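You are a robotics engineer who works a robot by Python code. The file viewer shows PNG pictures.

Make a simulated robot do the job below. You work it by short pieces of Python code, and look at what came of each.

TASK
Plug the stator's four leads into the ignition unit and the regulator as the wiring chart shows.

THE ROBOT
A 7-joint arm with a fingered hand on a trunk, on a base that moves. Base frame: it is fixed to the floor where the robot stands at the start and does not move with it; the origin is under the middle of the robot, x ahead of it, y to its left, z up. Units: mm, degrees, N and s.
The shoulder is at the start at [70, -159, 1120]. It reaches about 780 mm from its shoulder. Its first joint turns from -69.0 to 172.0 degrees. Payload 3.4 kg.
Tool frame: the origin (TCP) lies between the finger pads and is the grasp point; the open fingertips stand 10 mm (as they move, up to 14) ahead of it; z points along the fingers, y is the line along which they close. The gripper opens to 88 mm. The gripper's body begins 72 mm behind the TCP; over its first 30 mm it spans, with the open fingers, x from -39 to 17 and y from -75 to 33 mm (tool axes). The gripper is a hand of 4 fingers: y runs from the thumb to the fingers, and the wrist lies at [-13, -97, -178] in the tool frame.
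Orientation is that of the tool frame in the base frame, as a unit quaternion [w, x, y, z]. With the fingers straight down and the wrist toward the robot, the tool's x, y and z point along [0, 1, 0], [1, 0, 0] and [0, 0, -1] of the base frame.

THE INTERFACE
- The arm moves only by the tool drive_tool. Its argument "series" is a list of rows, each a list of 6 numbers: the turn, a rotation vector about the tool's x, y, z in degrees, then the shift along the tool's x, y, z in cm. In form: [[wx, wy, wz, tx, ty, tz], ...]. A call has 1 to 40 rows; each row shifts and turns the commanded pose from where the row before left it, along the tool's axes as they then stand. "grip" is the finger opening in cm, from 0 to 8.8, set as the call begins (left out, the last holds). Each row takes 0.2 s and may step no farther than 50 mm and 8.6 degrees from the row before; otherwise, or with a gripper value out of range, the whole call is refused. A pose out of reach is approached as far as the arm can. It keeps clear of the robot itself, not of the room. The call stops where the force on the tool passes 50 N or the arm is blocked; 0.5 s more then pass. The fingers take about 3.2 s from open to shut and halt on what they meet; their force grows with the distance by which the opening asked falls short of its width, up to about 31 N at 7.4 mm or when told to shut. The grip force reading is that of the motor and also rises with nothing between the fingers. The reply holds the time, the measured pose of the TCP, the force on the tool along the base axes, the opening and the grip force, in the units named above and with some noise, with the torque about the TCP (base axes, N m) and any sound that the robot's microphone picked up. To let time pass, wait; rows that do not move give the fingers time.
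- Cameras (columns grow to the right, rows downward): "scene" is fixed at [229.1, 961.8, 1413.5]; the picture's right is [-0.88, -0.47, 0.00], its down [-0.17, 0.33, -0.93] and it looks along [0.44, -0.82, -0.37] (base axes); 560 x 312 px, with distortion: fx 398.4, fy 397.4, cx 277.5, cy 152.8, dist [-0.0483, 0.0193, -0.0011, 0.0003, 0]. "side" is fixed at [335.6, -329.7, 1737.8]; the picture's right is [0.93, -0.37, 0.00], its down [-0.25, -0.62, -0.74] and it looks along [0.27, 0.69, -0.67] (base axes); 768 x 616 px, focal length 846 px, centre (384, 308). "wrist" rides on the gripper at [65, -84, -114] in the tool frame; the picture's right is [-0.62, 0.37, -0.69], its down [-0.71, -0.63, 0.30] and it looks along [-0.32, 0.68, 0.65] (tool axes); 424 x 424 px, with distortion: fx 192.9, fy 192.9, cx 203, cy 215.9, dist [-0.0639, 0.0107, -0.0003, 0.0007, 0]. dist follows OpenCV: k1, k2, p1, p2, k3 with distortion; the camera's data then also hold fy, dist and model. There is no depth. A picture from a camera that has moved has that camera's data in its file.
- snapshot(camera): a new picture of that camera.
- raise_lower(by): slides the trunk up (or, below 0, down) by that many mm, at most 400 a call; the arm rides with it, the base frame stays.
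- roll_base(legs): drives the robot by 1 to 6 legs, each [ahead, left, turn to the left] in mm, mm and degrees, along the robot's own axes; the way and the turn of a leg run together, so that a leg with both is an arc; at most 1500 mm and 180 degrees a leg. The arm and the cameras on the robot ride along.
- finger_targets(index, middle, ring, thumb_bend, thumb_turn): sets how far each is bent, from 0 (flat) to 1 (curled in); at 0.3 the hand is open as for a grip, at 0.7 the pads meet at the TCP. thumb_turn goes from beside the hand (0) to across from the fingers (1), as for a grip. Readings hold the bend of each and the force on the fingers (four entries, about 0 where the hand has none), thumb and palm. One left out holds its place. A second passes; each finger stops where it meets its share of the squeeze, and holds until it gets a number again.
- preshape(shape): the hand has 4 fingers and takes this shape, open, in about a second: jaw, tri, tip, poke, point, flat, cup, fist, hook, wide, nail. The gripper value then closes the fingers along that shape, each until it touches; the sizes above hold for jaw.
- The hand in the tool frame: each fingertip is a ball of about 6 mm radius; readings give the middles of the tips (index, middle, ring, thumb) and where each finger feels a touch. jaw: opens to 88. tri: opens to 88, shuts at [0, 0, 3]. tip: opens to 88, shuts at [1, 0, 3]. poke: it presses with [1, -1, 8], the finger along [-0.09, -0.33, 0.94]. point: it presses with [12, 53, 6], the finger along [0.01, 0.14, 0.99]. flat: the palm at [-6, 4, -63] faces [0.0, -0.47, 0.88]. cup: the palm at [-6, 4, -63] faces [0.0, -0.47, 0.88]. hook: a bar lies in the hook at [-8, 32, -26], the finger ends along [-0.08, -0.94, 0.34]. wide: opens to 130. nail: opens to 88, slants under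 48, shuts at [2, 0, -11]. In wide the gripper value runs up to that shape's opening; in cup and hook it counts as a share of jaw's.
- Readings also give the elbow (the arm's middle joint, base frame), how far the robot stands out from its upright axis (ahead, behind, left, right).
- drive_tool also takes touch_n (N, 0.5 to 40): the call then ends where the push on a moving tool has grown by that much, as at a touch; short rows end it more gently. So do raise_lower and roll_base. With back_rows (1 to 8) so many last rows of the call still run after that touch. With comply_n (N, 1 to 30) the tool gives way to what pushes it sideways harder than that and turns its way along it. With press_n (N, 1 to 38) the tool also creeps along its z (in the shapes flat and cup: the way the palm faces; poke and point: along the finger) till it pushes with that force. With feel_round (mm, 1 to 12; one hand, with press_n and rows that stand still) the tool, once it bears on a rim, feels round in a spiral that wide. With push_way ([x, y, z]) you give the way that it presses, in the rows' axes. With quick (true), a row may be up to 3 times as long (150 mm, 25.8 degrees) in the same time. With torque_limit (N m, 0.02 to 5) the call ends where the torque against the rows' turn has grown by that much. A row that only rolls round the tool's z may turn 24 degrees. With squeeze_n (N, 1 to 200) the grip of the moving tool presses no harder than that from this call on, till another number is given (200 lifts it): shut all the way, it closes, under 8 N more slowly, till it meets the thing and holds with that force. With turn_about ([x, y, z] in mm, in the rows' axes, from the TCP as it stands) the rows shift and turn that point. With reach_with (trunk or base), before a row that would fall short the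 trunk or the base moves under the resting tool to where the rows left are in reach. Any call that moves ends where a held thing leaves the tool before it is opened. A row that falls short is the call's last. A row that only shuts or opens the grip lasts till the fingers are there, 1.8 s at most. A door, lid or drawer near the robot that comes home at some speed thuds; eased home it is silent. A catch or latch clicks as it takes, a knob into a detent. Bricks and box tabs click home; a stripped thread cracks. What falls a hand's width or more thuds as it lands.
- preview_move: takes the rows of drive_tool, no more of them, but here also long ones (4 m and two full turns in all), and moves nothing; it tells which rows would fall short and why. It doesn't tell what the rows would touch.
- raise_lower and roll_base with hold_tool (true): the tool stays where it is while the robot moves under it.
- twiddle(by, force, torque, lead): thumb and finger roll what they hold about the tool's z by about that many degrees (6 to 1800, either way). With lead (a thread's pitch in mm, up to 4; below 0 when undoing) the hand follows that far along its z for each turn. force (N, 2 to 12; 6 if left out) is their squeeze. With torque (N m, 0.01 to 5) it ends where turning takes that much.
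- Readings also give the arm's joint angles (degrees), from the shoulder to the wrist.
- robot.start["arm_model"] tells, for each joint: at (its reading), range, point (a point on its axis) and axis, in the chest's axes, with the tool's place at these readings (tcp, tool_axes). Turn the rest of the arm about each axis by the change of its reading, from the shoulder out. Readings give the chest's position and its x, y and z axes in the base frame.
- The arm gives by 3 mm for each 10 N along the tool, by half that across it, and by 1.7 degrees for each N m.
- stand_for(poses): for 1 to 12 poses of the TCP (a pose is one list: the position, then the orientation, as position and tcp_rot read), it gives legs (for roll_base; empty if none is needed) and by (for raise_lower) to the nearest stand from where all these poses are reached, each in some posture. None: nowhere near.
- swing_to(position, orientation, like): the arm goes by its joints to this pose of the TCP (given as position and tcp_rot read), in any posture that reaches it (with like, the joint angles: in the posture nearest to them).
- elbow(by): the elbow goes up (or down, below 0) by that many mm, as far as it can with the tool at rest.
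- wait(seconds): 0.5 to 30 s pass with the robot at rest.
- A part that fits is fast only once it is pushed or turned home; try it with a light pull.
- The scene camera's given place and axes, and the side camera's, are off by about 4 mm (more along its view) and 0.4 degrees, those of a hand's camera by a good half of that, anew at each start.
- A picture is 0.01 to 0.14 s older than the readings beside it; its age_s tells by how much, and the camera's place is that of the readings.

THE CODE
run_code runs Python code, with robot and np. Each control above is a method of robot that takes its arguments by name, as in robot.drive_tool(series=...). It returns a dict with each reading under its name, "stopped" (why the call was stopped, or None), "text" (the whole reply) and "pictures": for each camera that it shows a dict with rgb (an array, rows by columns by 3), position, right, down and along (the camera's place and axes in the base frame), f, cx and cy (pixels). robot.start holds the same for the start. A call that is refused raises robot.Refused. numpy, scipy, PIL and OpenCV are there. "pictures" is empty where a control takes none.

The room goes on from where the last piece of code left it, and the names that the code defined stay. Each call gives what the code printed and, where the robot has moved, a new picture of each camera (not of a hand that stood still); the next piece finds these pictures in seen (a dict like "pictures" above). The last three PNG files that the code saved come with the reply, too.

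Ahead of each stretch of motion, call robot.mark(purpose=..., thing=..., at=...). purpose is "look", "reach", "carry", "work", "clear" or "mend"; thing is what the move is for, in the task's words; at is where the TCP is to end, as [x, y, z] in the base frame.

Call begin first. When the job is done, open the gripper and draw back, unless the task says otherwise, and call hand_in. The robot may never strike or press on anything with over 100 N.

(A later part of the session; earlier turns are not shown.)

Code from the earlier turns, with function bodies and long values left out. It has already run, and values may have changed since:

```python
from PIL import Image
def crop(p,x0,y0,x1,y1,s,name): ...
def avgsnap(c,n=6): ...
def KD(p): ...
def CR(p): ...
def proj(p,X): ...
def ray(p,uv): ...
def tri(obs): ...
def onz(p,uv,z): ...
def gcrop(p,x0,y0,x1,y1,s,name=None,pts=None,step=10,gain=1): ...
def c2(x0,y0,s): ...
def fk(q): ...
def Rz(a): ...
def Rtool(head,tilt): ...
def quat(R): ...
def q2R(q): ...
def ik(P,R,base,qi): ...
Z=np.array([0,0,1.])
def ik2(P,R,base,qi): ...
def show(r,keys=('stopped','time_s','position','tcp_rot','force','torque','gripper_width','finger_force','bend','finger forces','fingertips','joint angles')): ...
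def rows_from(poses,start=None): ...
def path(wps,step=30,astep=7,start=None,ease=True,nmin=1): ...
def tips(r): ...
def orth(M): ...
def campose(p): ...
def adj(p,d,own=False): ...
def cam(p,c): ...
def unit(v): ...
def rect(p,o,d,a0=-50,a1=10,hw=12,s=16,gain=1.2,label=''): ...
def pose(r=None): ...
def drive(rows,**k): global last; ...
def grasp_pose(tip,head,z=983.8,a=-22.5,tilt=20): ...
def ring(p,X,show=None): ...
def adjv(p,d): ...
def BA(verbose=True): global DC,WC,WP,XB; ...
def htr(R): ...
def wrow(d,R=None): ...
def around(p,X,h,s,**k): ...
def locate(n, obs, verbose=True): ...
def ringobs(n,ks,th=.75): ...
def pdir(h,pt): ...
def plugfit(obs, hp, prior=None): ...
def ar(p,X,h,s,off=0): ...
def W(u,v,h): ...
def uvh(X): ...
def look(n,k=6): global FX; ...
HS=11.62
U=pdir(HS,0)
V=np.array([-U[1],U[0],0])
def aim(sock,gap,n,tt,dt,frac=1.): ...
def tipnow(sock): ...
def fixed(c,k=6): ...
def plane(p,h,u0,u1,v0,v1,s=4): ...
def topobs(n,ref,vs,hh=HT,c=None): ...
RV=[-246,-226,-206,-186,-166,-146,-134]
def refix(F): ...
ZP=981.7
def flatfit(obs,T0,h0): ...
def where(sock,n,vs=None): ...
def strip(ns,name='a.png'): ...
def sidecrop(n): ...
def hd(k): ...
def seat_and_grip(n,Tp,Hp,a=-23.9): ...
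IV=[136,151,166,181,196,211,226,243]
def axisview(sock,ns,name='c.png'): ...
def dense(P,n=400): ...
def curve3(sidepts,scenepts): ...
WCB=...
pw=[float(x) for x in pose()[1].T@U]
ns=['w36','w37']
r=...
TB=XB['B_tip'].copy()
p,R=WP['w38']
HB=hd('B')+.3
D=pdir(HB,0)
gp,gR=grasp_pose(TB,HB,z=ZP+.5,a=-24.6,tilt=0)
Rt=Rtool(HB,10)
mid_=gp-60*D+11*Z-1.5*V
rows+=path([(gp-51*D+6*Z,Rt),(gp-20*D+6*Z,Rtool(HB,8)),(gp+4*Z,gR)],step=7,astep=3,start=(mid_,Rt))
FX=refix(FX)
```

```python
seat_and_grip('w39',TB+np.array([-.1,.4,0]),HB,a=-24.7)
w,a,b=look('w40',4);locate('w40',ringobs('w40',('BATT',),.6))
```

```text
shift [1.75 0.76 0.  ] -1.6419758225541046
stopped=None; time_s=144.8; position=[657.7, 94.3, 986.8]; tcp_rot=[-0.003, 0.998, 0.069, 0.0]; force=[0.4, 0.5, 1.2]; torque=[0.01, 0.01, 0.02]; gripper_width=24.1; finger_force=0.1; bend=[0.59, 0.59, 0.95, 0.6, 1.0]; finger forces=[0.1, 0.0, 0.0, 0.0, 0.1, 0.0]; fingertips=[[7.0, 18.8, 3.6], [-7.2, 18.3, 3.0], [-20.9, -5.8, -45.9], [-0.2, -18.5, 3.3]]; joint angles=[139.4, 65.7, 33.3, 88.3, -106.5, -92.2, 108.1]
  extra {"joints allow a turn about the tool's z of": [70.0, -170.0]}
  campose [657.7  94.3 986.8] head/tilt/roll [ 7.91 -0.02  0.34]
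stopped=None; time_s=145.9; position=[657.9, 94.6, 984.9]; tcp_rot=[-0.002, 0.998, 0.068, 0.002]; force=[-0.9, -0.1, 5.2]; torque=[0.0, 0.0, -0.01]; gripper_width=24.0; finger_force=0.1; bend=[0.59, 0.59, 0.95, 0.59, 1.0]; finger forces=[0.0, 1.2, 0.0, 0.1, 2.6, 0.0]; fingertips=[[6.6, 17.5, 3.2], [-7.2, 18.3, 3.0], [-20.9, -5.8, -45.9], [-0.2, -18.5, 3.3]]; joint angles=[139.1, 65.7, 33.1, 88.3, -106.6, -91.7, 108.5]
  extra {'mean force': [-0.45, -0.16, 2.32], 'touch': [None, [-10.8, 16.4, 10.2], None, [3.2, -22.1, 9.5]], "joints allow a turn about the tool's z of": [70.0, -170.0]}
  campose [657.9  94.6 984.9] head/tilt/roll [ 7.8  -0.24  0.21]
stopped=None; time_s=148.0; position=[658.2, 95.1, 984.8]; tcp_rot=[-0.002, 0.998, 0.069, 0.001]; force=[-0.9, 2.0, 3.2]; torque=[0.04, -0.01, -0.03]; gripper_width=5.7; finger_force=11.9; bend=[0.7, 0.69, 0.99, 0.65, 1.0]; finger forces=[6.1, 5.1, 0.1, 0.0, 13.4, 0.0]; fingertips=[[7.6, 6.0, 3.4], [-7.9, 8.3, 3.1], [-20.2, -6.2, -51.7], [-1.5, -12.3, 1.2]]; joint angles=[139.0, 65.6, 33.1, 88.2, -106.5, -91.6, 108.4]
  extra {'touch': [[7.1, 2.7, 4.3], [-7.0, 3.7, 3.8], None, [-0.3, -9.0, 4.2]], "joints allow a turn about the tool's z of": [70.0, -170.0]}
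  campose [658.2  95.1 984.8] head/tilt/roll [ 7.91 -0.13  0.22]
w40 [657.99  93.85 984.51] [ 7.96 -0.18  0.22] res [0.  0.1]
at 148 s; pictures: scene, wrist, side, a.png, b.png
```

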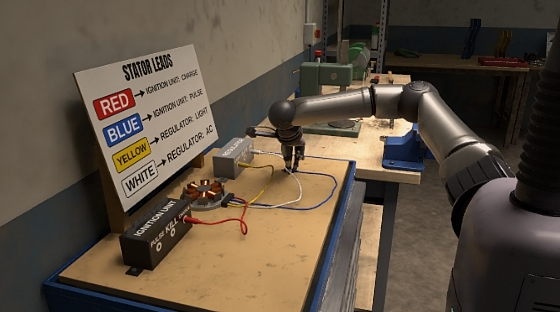

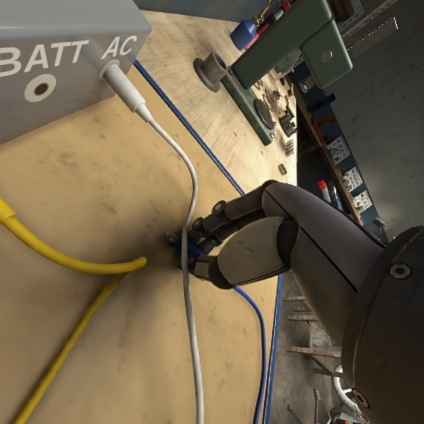

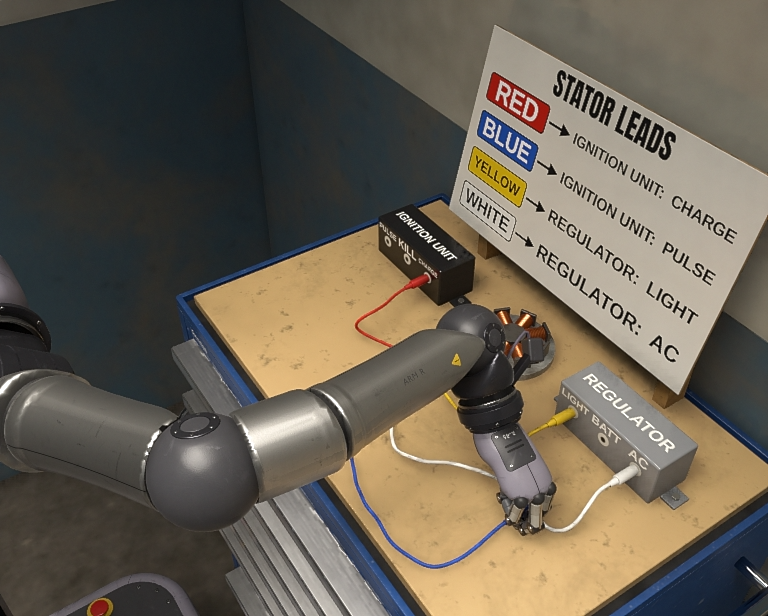

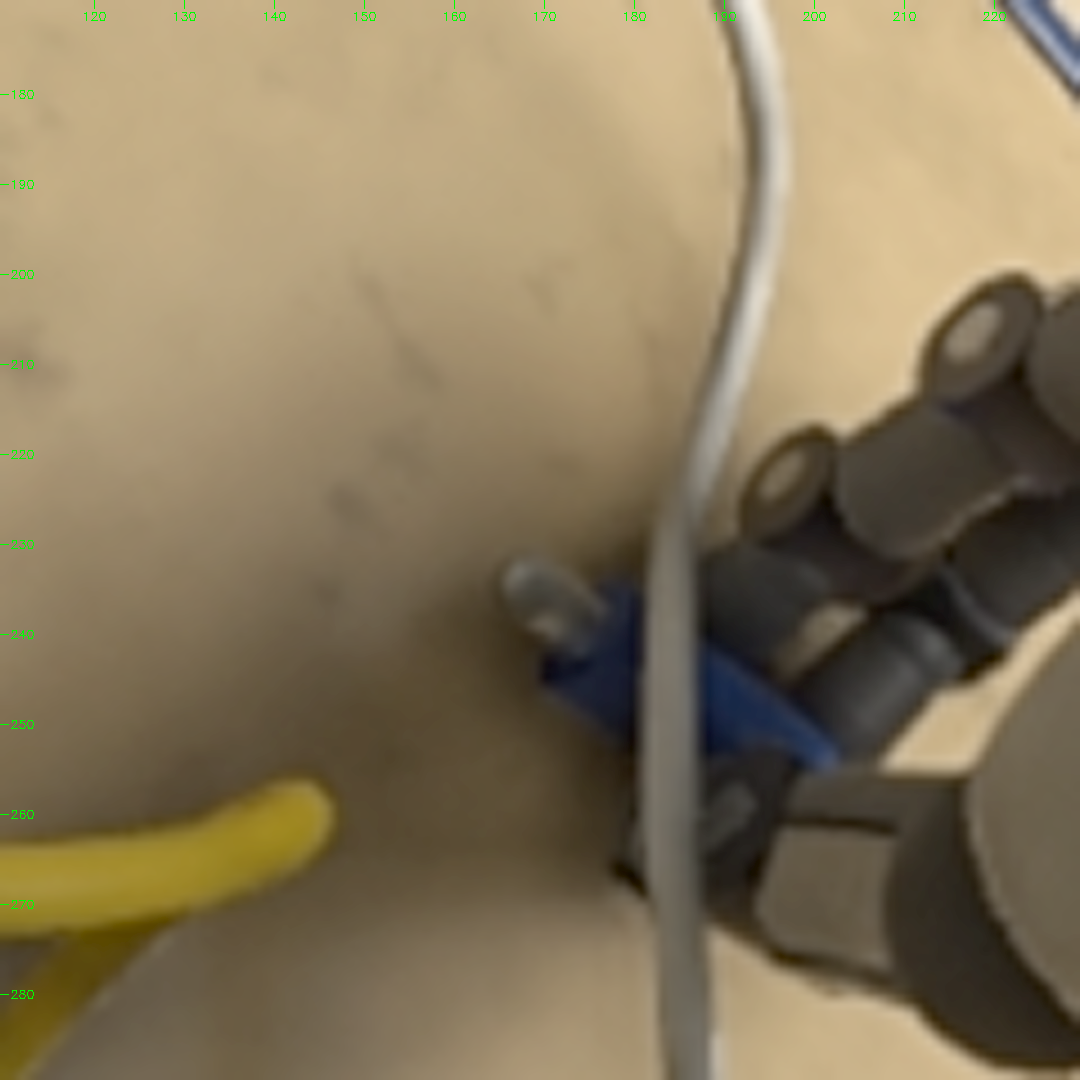

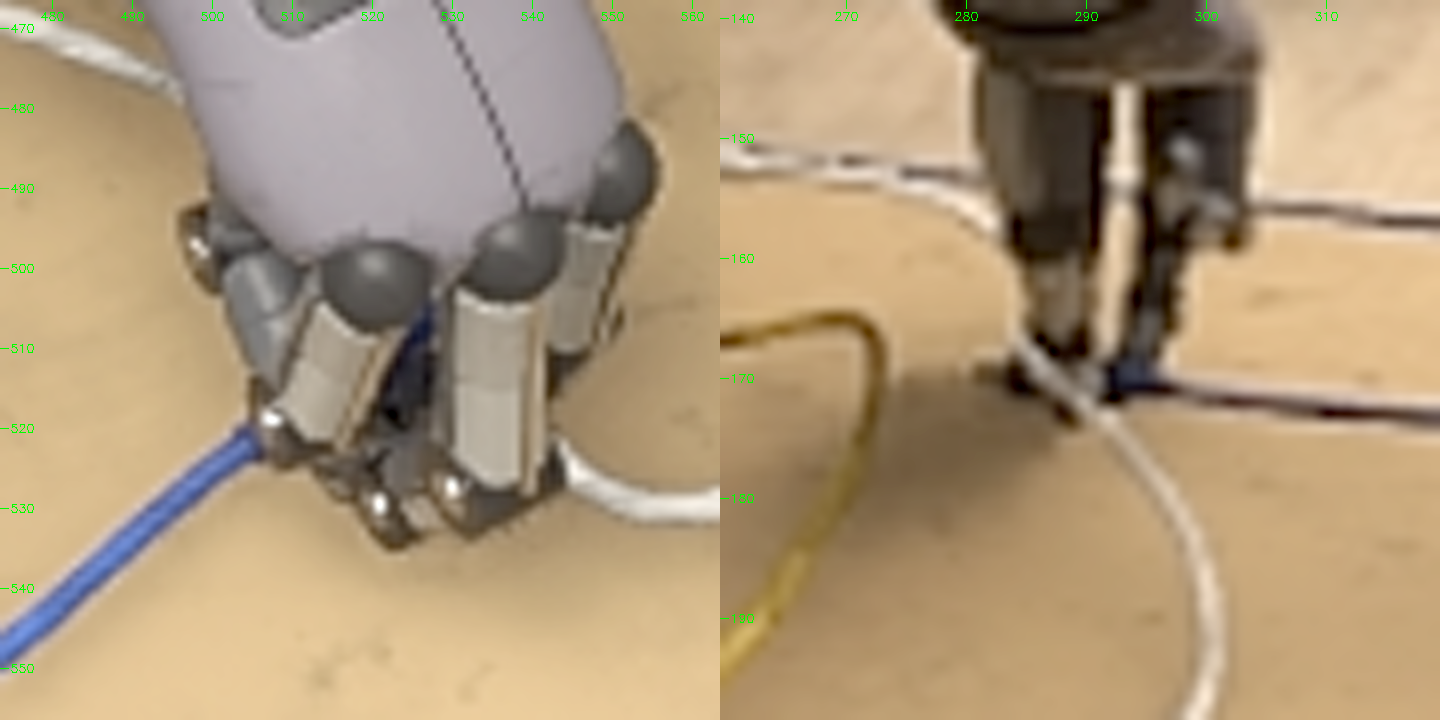

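```python
p,R=WP['w40'];Rg=Rtool(HS-4,0.5);end=XB['PULSE']-17*U-Rg@np.array([24.5,-4,3.3])
robot.mark(purpose='carry',thing="the blue lead's plug, to the ignition unit's PULSE socket",at=end.tolist())
m1=W(-150,-213,48)
rows=[wrow([0,0,2],R),wrow([0,0,2.5],R)]+path([(W(-120,-208,11.5),R),(W(-146,-216,14),R),(m1,R)],step=11,start=(p+3.5*Z,R))
rows2=path([(W(-135,-150,135),R),(W(-105,0,180),Rg),(W(-70,150,135),Rg),(W(-28,228,62),Rg),(end,Rg)],step=28,start=(m1,R))
print(len(rows),len(rows2),robot.preview_move(series=rows+rows2)['text'])
drive(rows)
w,a,b=look('w41',4);locate('w41',ringobs('w41',('BATT',),.6))
```

```text
12 25 every row is in reach
fingertips at the last pose, as now bent (base frame): [[661.0, 534.0, 1008.0], [645.0, 529.0, 1008.0], [630.0, 542.0, 1063.0], [650.0, 550.0, 1009.0]]
stopped=None; time_s=150.9; position=[604.5, 69.8, 1024.7]; tcp_rot=[-0.002, 0.998, 0.069, -0.003]; force=[0.0, 0.9, -0.3]; torque=[0.01, -0.02, -0.01]; gripper_width=5.3; finger_force=12.2; bend=[0.7, 0.69, 1.0, 0.65, 1.0]; finger forces=[5.8, 5.5, 0.1, 0.0, 11.3, 0.0]; fingertips=[[7.6, 6.0, 3.4], [-7.9, 8.3, 3.1], [-20.9, -3.8, -54.9], [-1.5, -12.3, 1.2]]; joint angles=[157.6, 79.9, 30.1, 99.3, -115.7, -105.9, 101.6]
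  extra {'touch': [[7.3, 3.3, 4.4], [-8.0, 3.9, 3.1], None, [0.3, -7.7, 3.3]], "joints allow a turn about the tool's z of": [100.0, -190.0]}
  campose [ 604.5   69.8 1024.7] head/tilt/roll [7.91 0.33 0.25]
w41 [ 604.4    69.84 1024.21] [7.91 0.24 0.18] res []
at 151 s; pictures: scene, wrist, side, a.png, b.png
```

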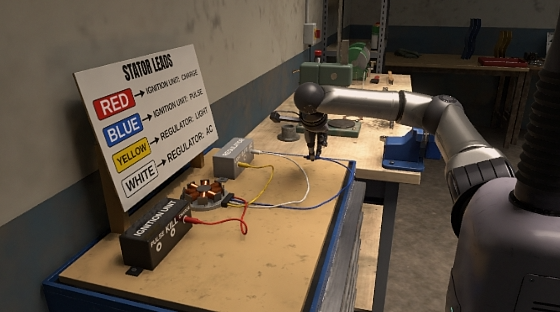

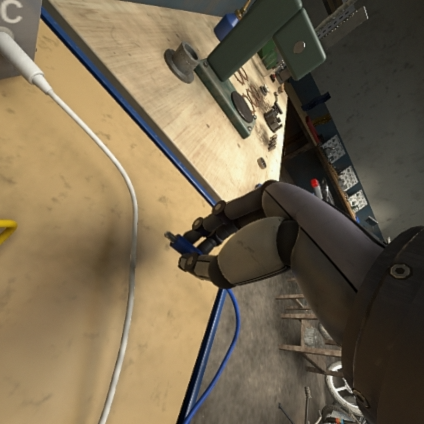

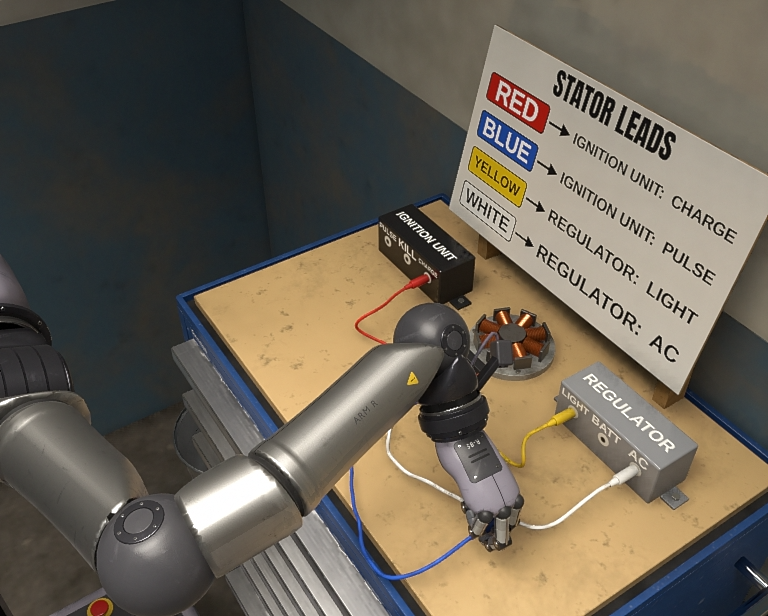

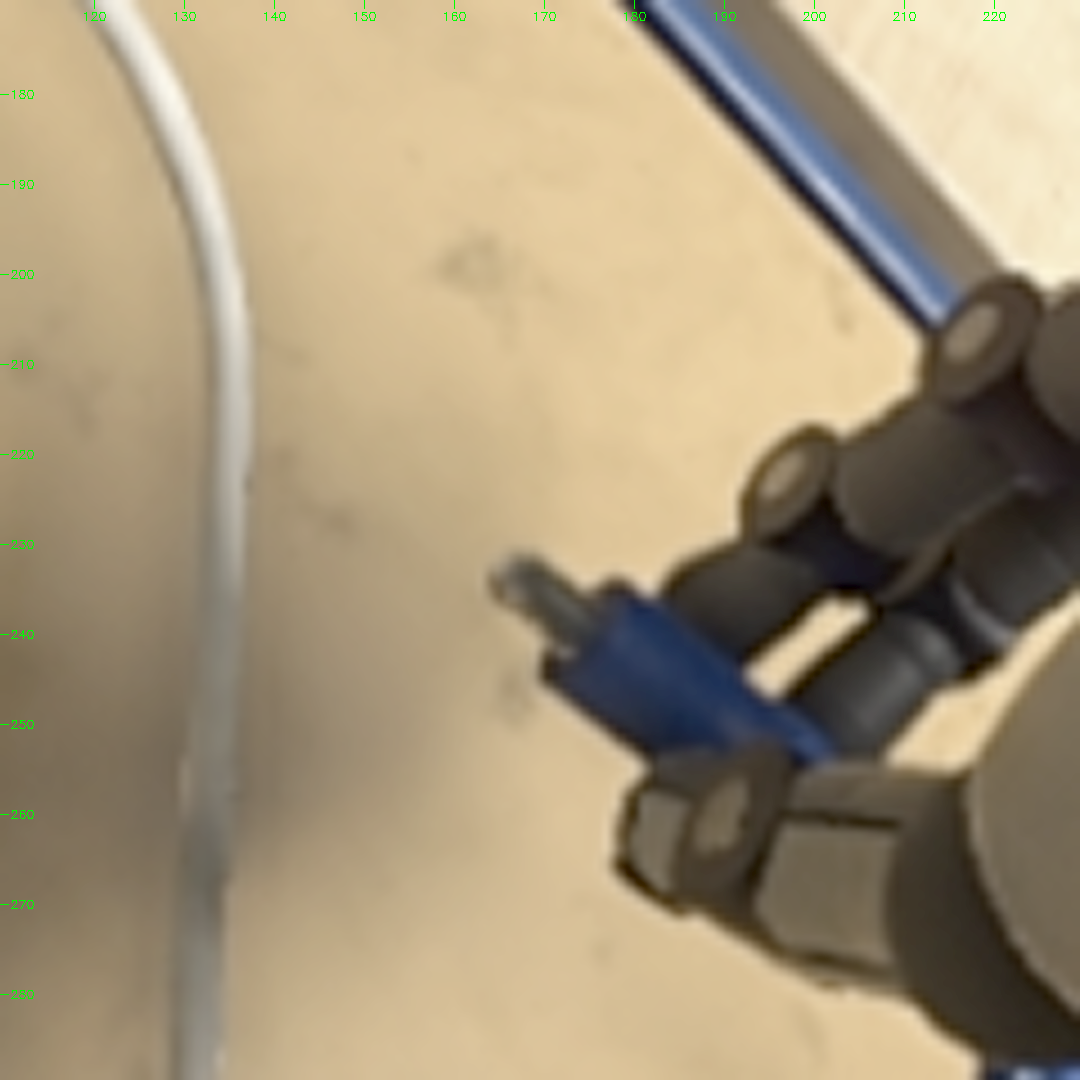

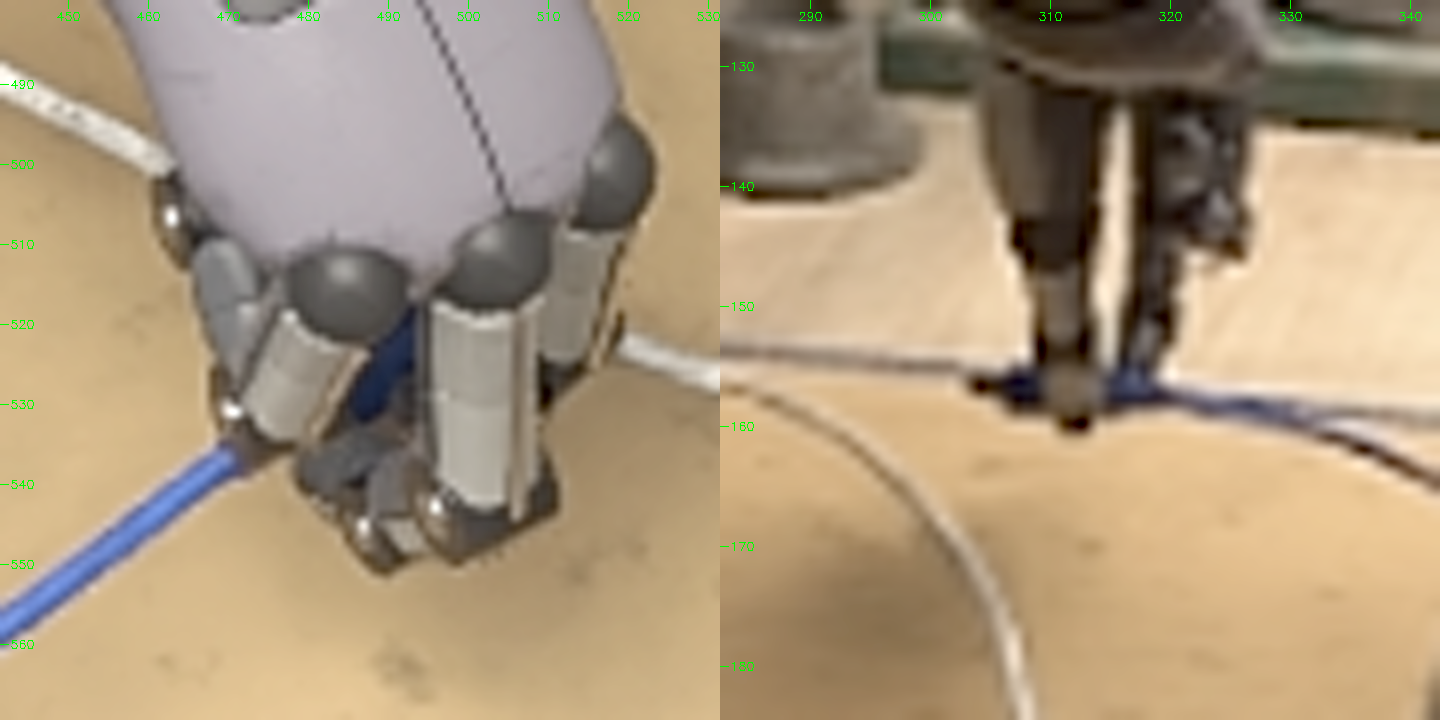

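```python
Rg=Rtool(HS-5,0.5);end=XB['PULSE']-17*U-Rg@np.array([25,-5,3.3])
robot.mark(purpose='carry',thing="the blue lead's plug, to the ignition unit's PULSE socket",at=end.tolist())
rows2=path([(W(-132,-150,137),R),(W(-102,0,182),Rg),(W(-70,150,137),Rg),(W(-28,225,62),Rg),(end,Rg)],step=27,start=WP['w41'])
drive(rows2);print(end)
w,a,b=look('w42')
locate('w42',topobs('w42',WC['side'],IV,60.66))
```

```text
stopped=None; time_s=156.6; position=[650.6, 539.5, 1013.6]; tcp_rot=[-0.001, 0.998, 0.058, 0.003]; force=[-0.7, 0.9, 0.0]; torque=[0.0, 0.0, 0.01]; gripper_width=5.3; finger_force=11.9; bend=[0.7, 0.69, 1.0, 0.65, 1.0]; finger forces=[5.6, 5.7, 0.0, 0.0, 11.1, 0.0]; fingertips=[[7.6, 6.0, 3.4], [-7.9, 8.3, 3.1], [-20.9, -3.8, -54.9], [-1.5, -12.3, 1.2]]; joint angles=[122.4, -7.9, 38.5, 55.2, -55.8, -99.8, 134.9]
  extra {'touch': [[6.8, 1.7, 4.3], [-6.9, 4.3, 3.1], None, [0.0, -8.2, 3.4]], "joints allow a turn about the tool's z of": [20.0, -230.0]}
  campose [ 650.6  539.5 1013.6] head/tilt/roll [ 6.65 -0.35  0.09]
[ 651.52  538.43 1012.74]
w42 [ 650.77  539.69 1013.31] [ 6.66 -0.4   0.01] res [ 0.  -0.1  0.4  0.4  0.4  0.6 -0.5 -0.4  0.   0.3 -0.7 -0.2]
at 157 s; pictures: scene, wrist, side, a.png, b.png
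```

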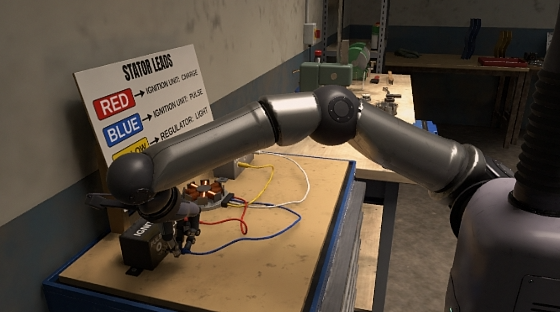

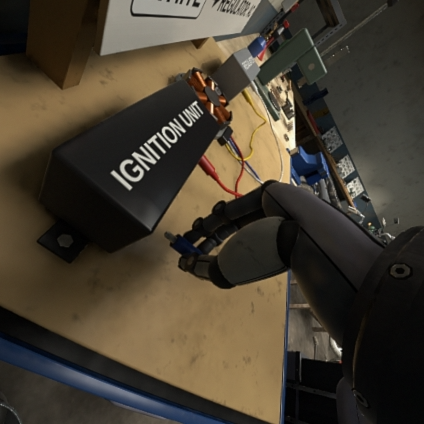

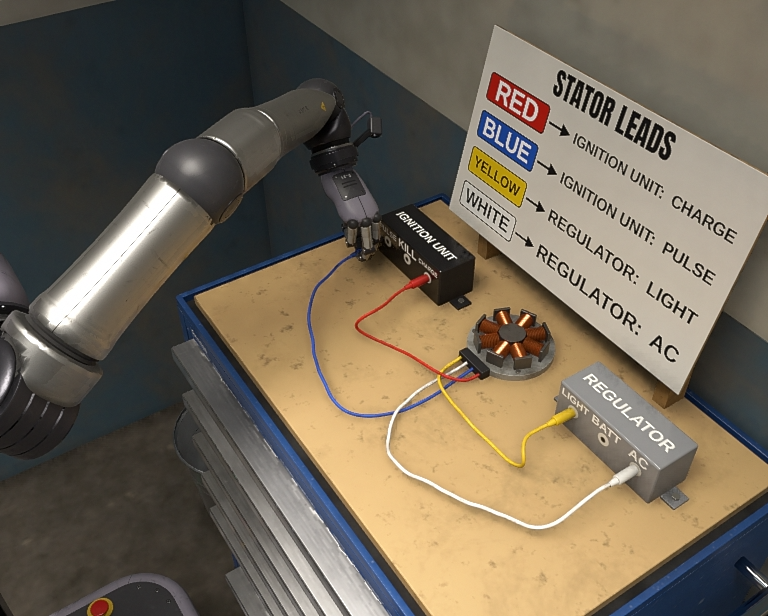

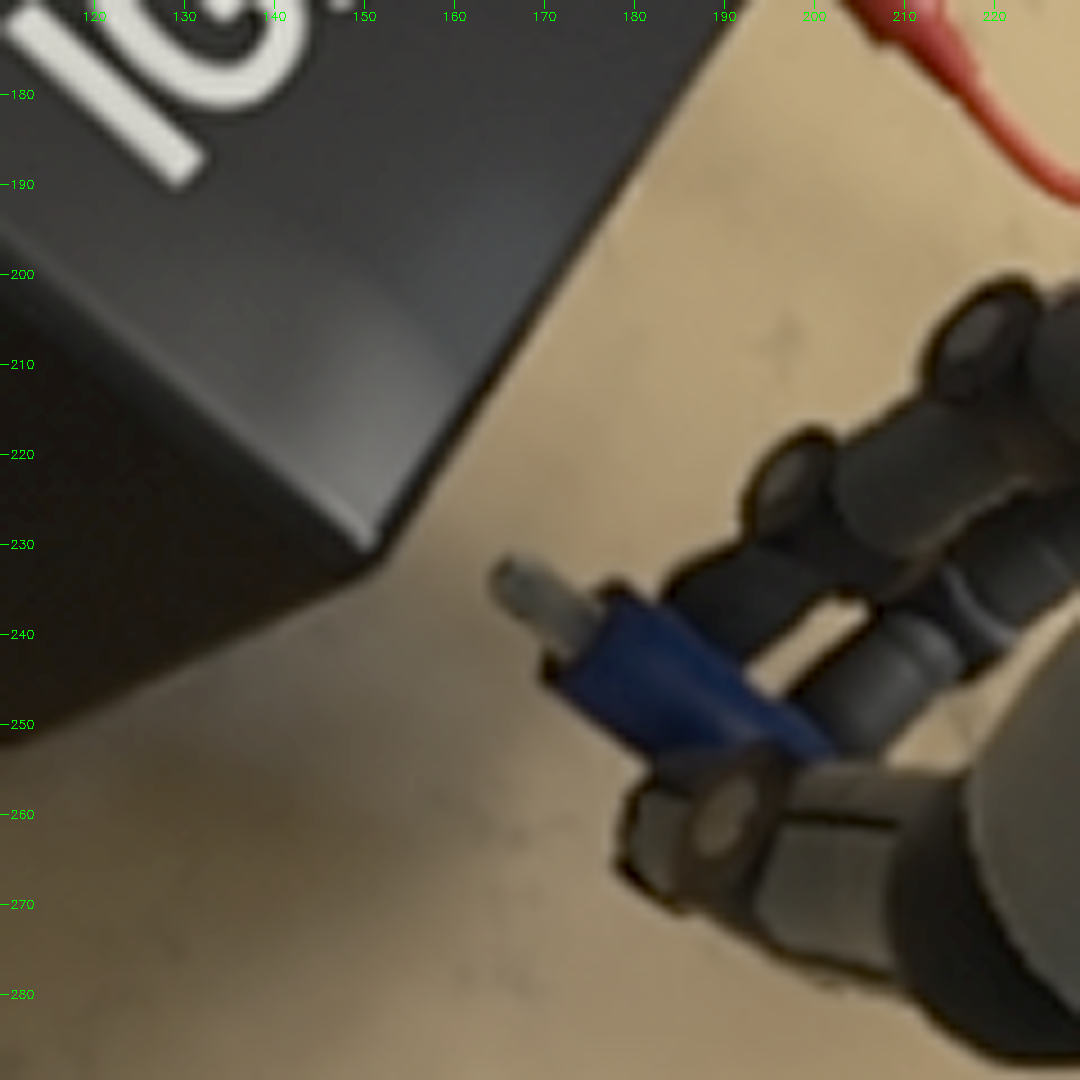

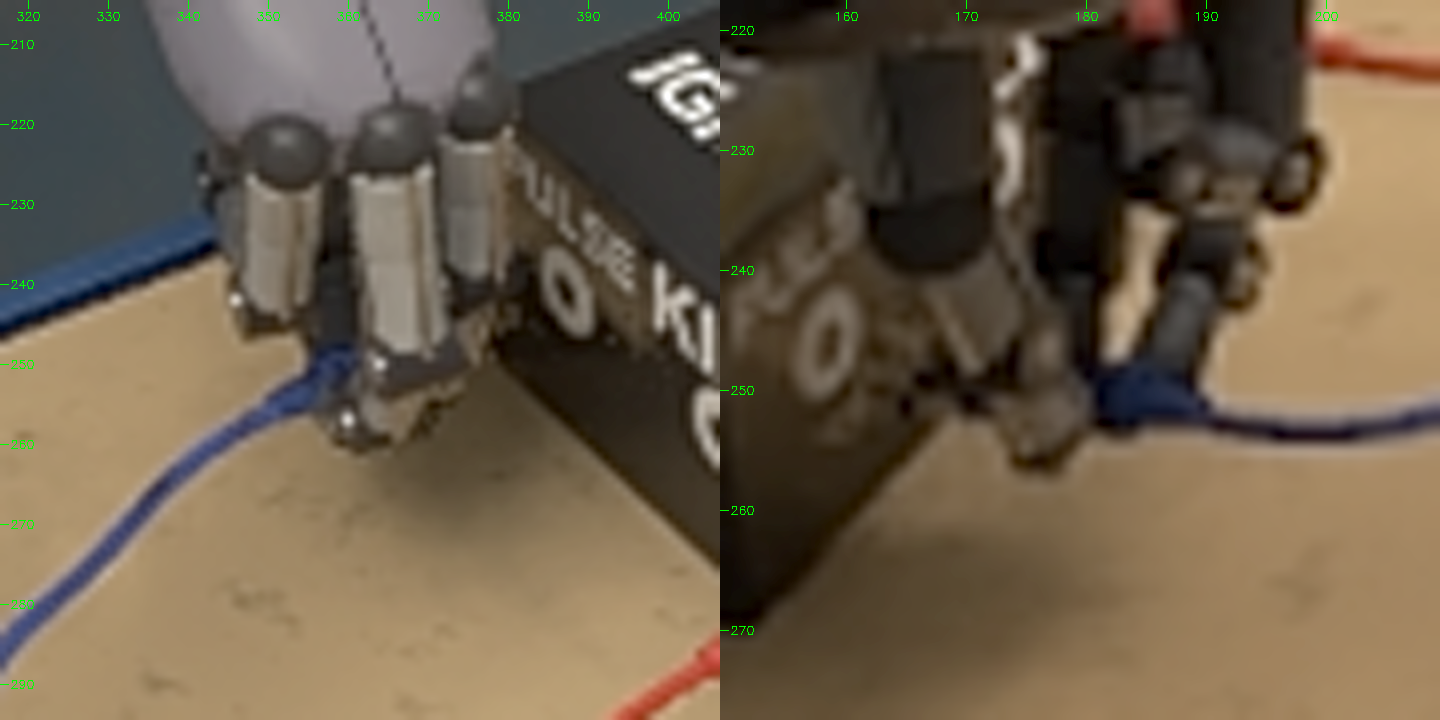

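```python
FX=refix(FX)
T,d,tt,dt=plugfit([(WC['w42'],0,w(518,584),.3,.5),(WC['w42'],-6.7,w(584,631),.3,.5),(WC['w42'],-15,w(670,698),.3,10),(FX['side'],-43,a(262,416),.3,1.5),(FX['scene'],0,b(922,400),.8,1.5),(FX['scene'],-43,b(1208,412),.3,2)],WP['w42'],prior=([0,-2.5,3.6],.5))
print('tip',uvh(T),'socket',uvh(XB['PULSE']))
Image.fromarray(np.vstack([rect(p,T,d,a0=-55,a1=30,s=14,hw=10,gain=1.6) for p in(WC['w42'],FX['side'],FX['scene'])])).save('a.png')
p,R=WP['w40'];print('as it lay on the top',R.T@(onz(WC['w40'],c2(110,170,9)(530,586),ZP)-p))
```

```text
tip [ 674.09  547.66 1009.18] head,pitch [14.62 -0.99] sd [0.34 0.65 0.88 0.99 1.37] 
 in tool: tip [24.05 -5.2   4.3 ] dir [0.99, -0.138, 0.024] axis at pinch [ 1.69 -2.08  3.75] a -22.6 res [-0.3 -0.7  0.8  0.5  0.4  0.2  0.4  1.1 -2.7 -0.3 -0.1  0.2 -0.3  1.3  0.2  0.3 -0. ]
tip [ 14.75 240.11  32.18] socket [ 33.16 238.42  32.66]
as it lay on the top [23.86 -5.57  2.9 ]
at 157 s; pictures: a.png
```

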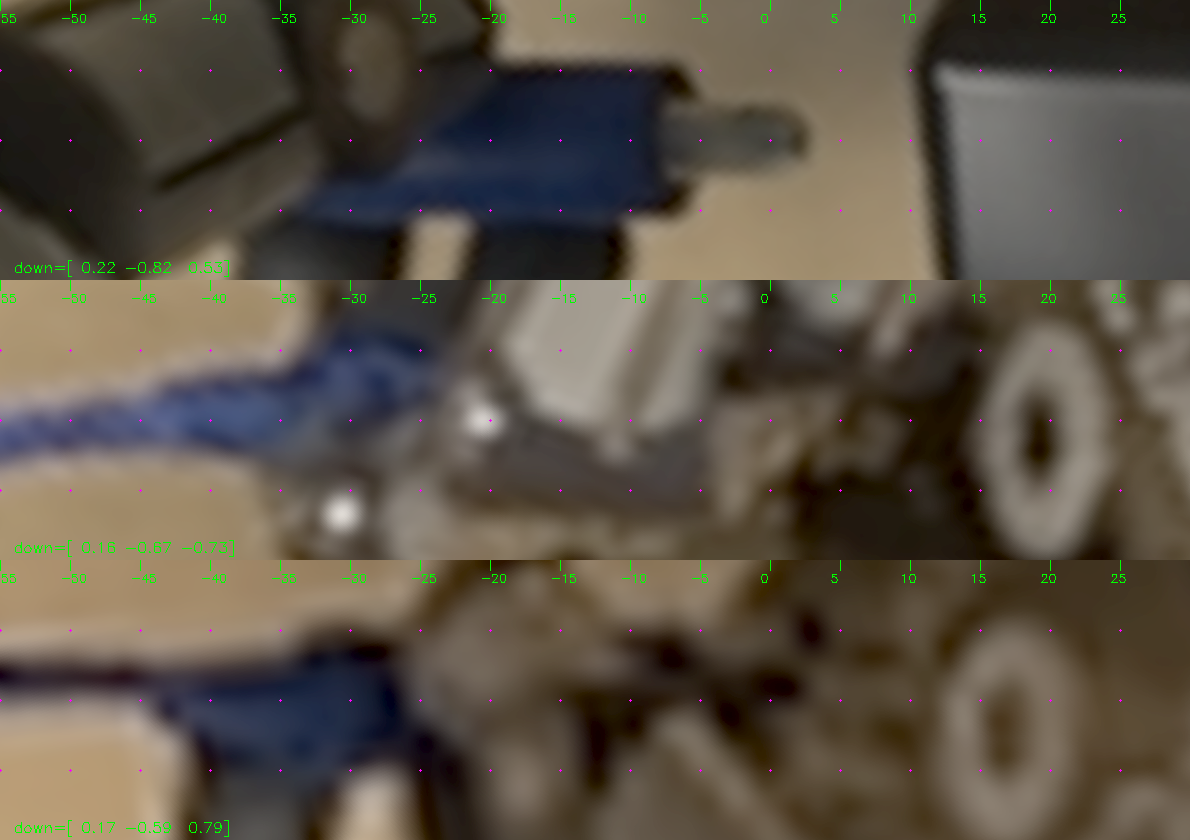

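```python
print(tt, pose(), XB, U,V, WP['w42'])
```

```text
[24.05 -5.2   4.3 ] (array([ 650.6,  539.5, 1013.6]), array([[ 0.99,  0.12,  0.01],
       [ 0.12, -0.99,  0.  ],
       [ 0.01, -0.  , -1.  ]])) {'AC': array([ 788.55,   83.06, 1009.68]), 'BATT': array([ 778.8 ,  130.09, 1009.66]), 'B_tail': array([639.32,  90.32, 981.52]), 'B_tip': array([681.95,  96.13, 981.81]), 'CHARGE': array([ 711.85,  455.58, 1009.65]), 'KILL': array([ 702.19,  502.61, 1009.62]), 'LIGHT': array([ 769.09,  177.06, 1009.67]), 'PULSE': array([ 692.46,  549.71, 1009.66]), 'R_tail': array([663.08, 196.79, 982.24]), 'R_tip': array([704.01, 210.6 , 981.68]), 'W_tail': array([542.41, 506.49, 982.38]), 'W_tip': array([585.26, 513.94, 981.47]), 'Y_tail': array([584.54, 458.7 , 981.75]), 'Y_tip': array([627.17, 462.16, 981.89]), 'chartBL': array([ 780.42,  538.95, 1049.88]), 'chartBR': array([ 864.83,  127.19, 1049.39]), 'ig_botFL': array([688.45, 575.49, 976.8 ]), 'ig_botFR': array([718.16, 430.56, 977.18]), 'ig_topFL': array([ 688.24,  573.68, 1036.88]), 'ig_topFR': array([ 717.92,  429.77, 1038.39]), 'rg_botFL': array([765.3 , 202.32, 977.22]), 'rg_botFR': array([795.25,  57.79, 976.89]), 'rg_topBL': array([ 821.58,  214.66, 1036.8 ]), 'rg_topFL': array([ 765.37,  202.55, 1035.33]), 'rg_topFR': array([ 795.8 ,   58.5 , 1035.98]), 'rt-166': array([ 804.21,  159.79, 1037.62]), 'rt-186': array([ 808.24,  140.08, 1037.65]), 'rt-206': array([ 812.3 ,  120.47, 1037.65]), 'rt-226': array([ 816.33,  100.87, 1037.66]), 'rt-246': array([ 820.34,   81.24, 1037.68])} [0.98 0.2  0.  ] [-0.2   0.98  0.  ] (array([ 650.77,  539.69, 1013.31]), array([[ 0.99,  0.12,  0.01],
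       [ 0.12, -0.99,  0.  ],
       [ 0.01, -0.  , -1.  ]]))
at 157 s; pictures: none, as the robot has not moved
```

```python
tt=np.array([24.1,-5.5,3.9])
R2=Rtool(HS-6.5,0.5); p2=XB['PULSE']-5*U-R2@tt
robot.mark(purpose='work',thing='blue lead plug into ignition PULSE',at=[float(x) for x in p2+14*U])
drive(path([(p2,R2)],step=5,start=WP['w42']))
print(look('w43')); e=where('PULSE','w43'); axisview('PULSE',['w42','w43'])
```

```text
stopped=None; time_s=157.8; position=[662.3, 542.2, 1012.1]; tcp_rot=[0.0, 0.999, 0.046, 0.006]; force=[0.6, -0.6, -0.3]; torque=[-0.04, -0.03, 0.03]; gripper_width=5.3; finger_force=12.2; bend=[0.7, 0.69, 1.0, 0.65, 1.0]; finger forces=[5.6, 5.7, 0.1, 0.0, 11.0, 0.0]; fingertips=[[7.6, 6.0, 3.4], [-7.9, 8.3, 3.1], [-20.9, -3.8, -54.9], [-1.5, -12.3, 1.2]]; joint angles=[119.4, -9.7, 37.3, 48.3, -56.0, -101.4, 132.8]
  extra {'touch': [[6.4, 2.4, 3.8], [-7.3, 3.8, 3.0], None, [0.3, -7.5, 3.3]], "joints allow a turn about the tool's z of": [10.0, -220.0]}
  campose [ 662.3  542.2 1012.1] head/tilt/roll [ 5.27 -0.69 -0.03]
(<function c2.<locals>.<lambda> at 0x7f1c78137740>, <function ar.<locals>.<lambda> at 0x7f1c78486fc0>, <function ar.<locals>.<lambda> at 0x7f1c784871a0>)
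  by picture: pin depth -3.9 (9 = home), off v 0.8 h -1.0; force uvh [ 0.47 -0.71 -0.3 ] [ 5.31 -0.74 -0.01]
at 158 s; pictures: scene, wrist, side, a.png, b.png, c.png
```

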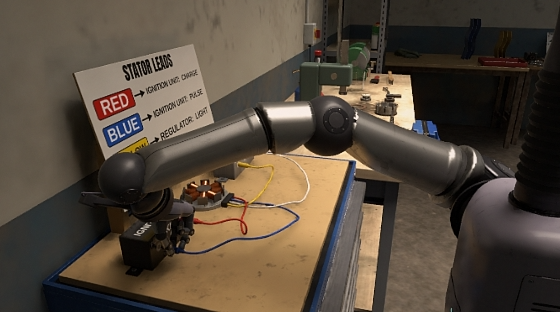

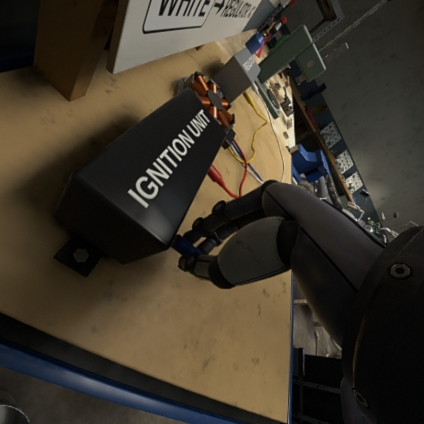

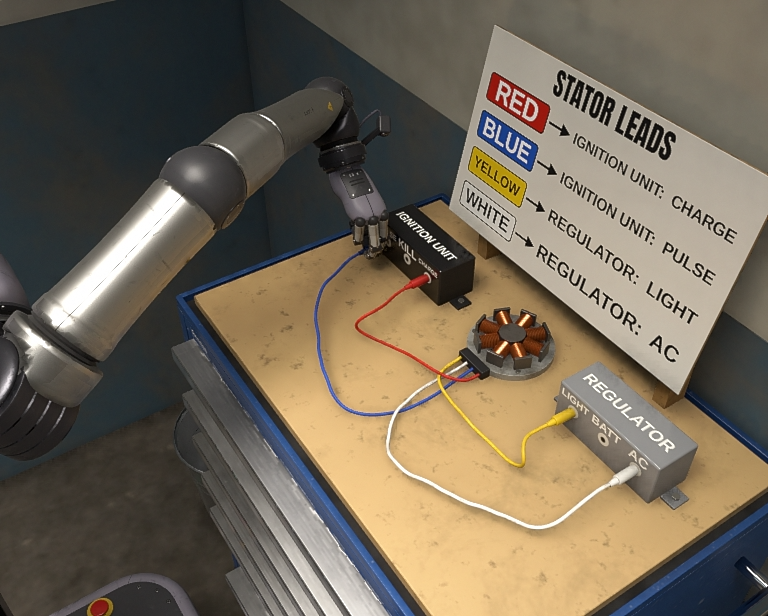

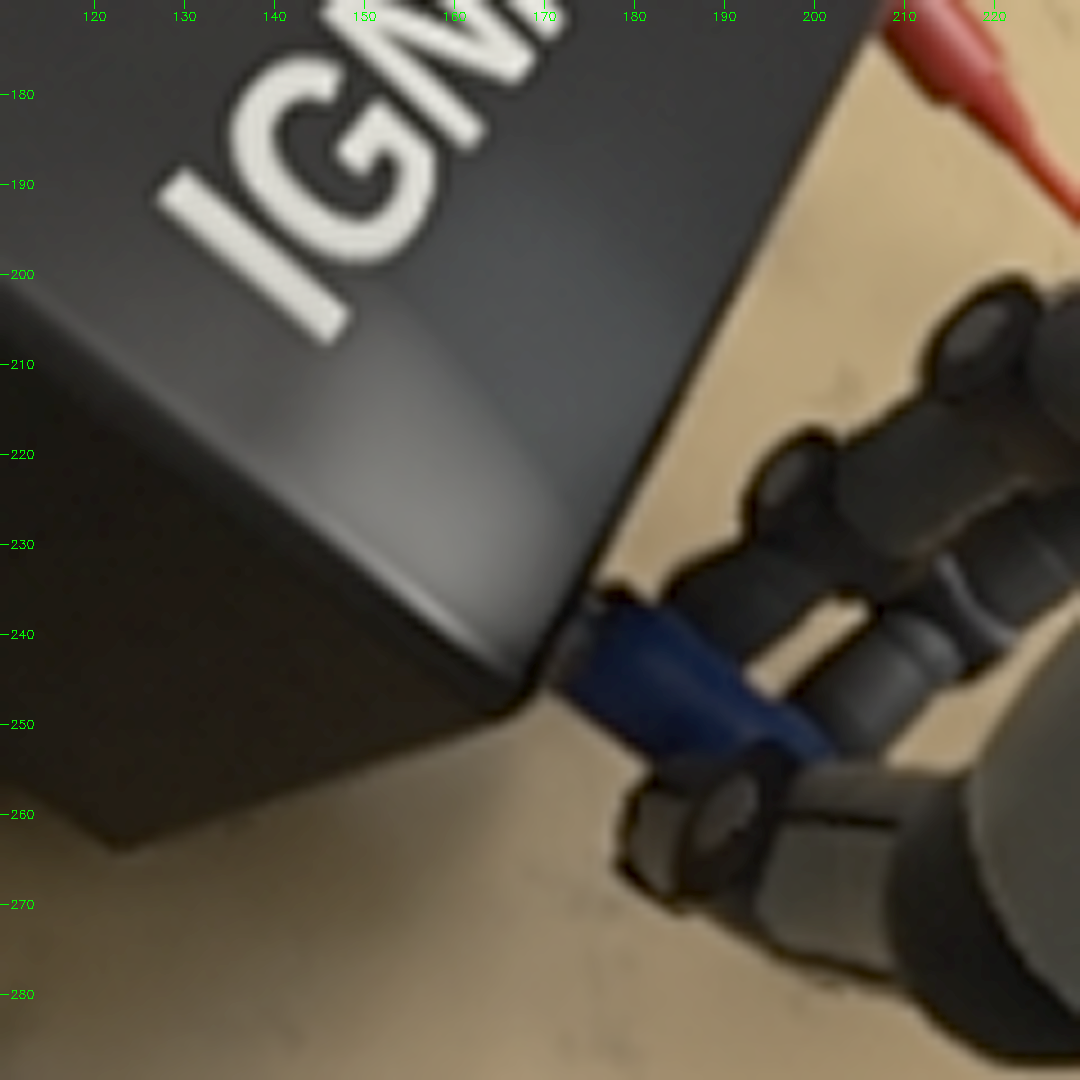

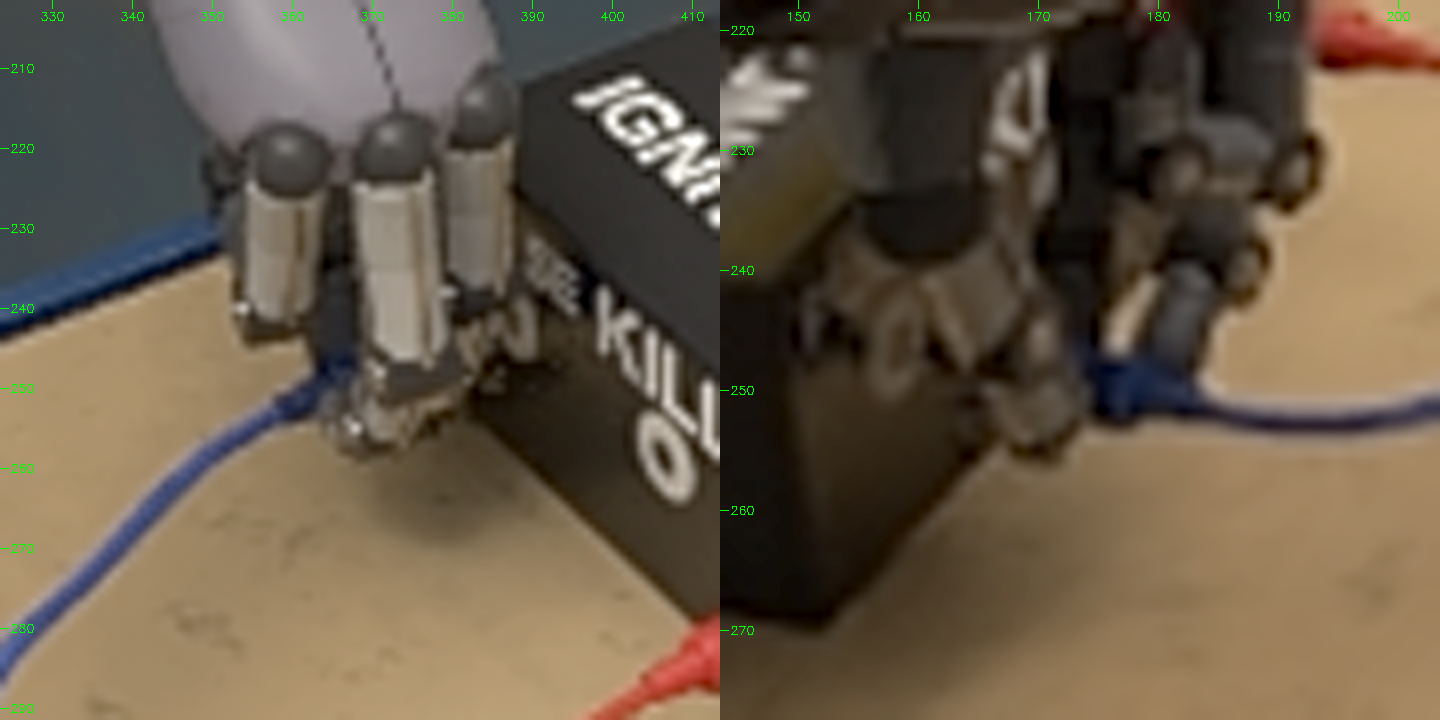

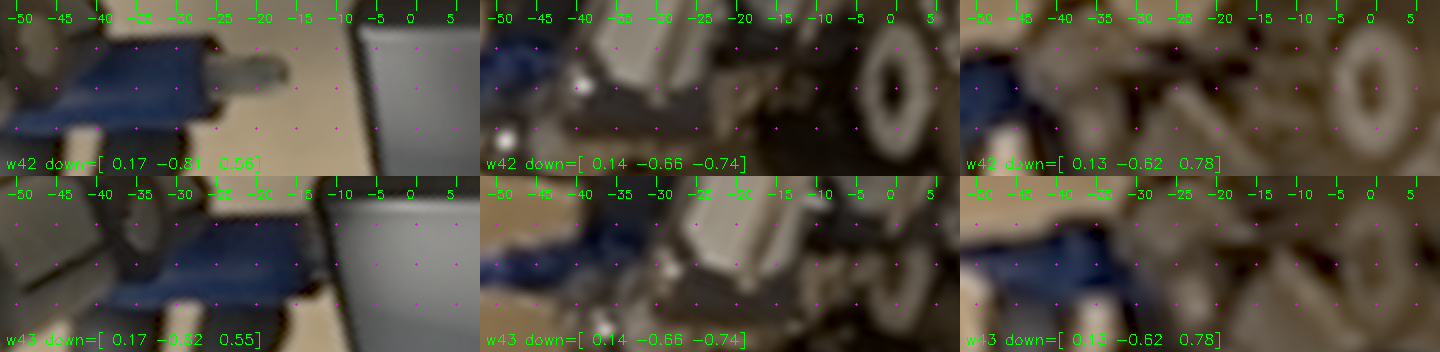

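```python
c=-e[1]*V-e[2]*Z
pw=[float(x) for x in pose()[1].T@U]
r=drive([wrow(.8*U+c*.45),wrow(1.2*U+c*.35),wrow(1.3*U+c*.1),wrow(1.3*U),wrow(1.2*U),wrow(.9*U)]+[[0]*6]*2)
look('w44'); e=where('PULSE','w44'); axisview('PULSE',['w43','w44'])
```

```text
stopped=None; time_s=159.8; position=[669.5, 540.4, 1013.2]; tcp_rot=[-0.001, 0.999, 0.047, 0.006]; force=[-4.1, -0.2, -0.1]; torque=[0.0, 0.04, 0.0]; gripper_width=4.7; finger_force=12.2; bend=[0.7, 0.68, 1.0, 0.66, 1.0]; finger forces=[5.5, 5.9, 0.1, 0.0, 10.9, 0.0]; fingertips=[[6.6, 6.1, 3.1], [-7.9, 8.3, 3.1], [-20.9, -3.6, -54.9], [-1.3, -12.6, 3.2]]; joint angles=[117.8, -10.6, 36.6, 44.3, -56.3, -102.3, 130.7]
  extra {'mean force': [-2.88, 0.02, 0.32], 'touch': [[7.3, 2.0, 4.1], [-8.2, 5.1, 4.9], None, [-1.6, -8.2, 4.8]], "joints allow a turn about the tool's z of": [10.0, -220.0]}
  campose [ 669.5  540.4 1013.2] head/tilt/roll [ 5.39 -0.69  0.08]
  by picture: pin depth 2.4 (9 = home), off v -0.8 h 0.2; force uvh [-2.82  0.6   0.32] [ 5.36 -0.73 -0.07]
at 160 s; pictures: scene, wrist, side, a.png, b.png, c.png
```

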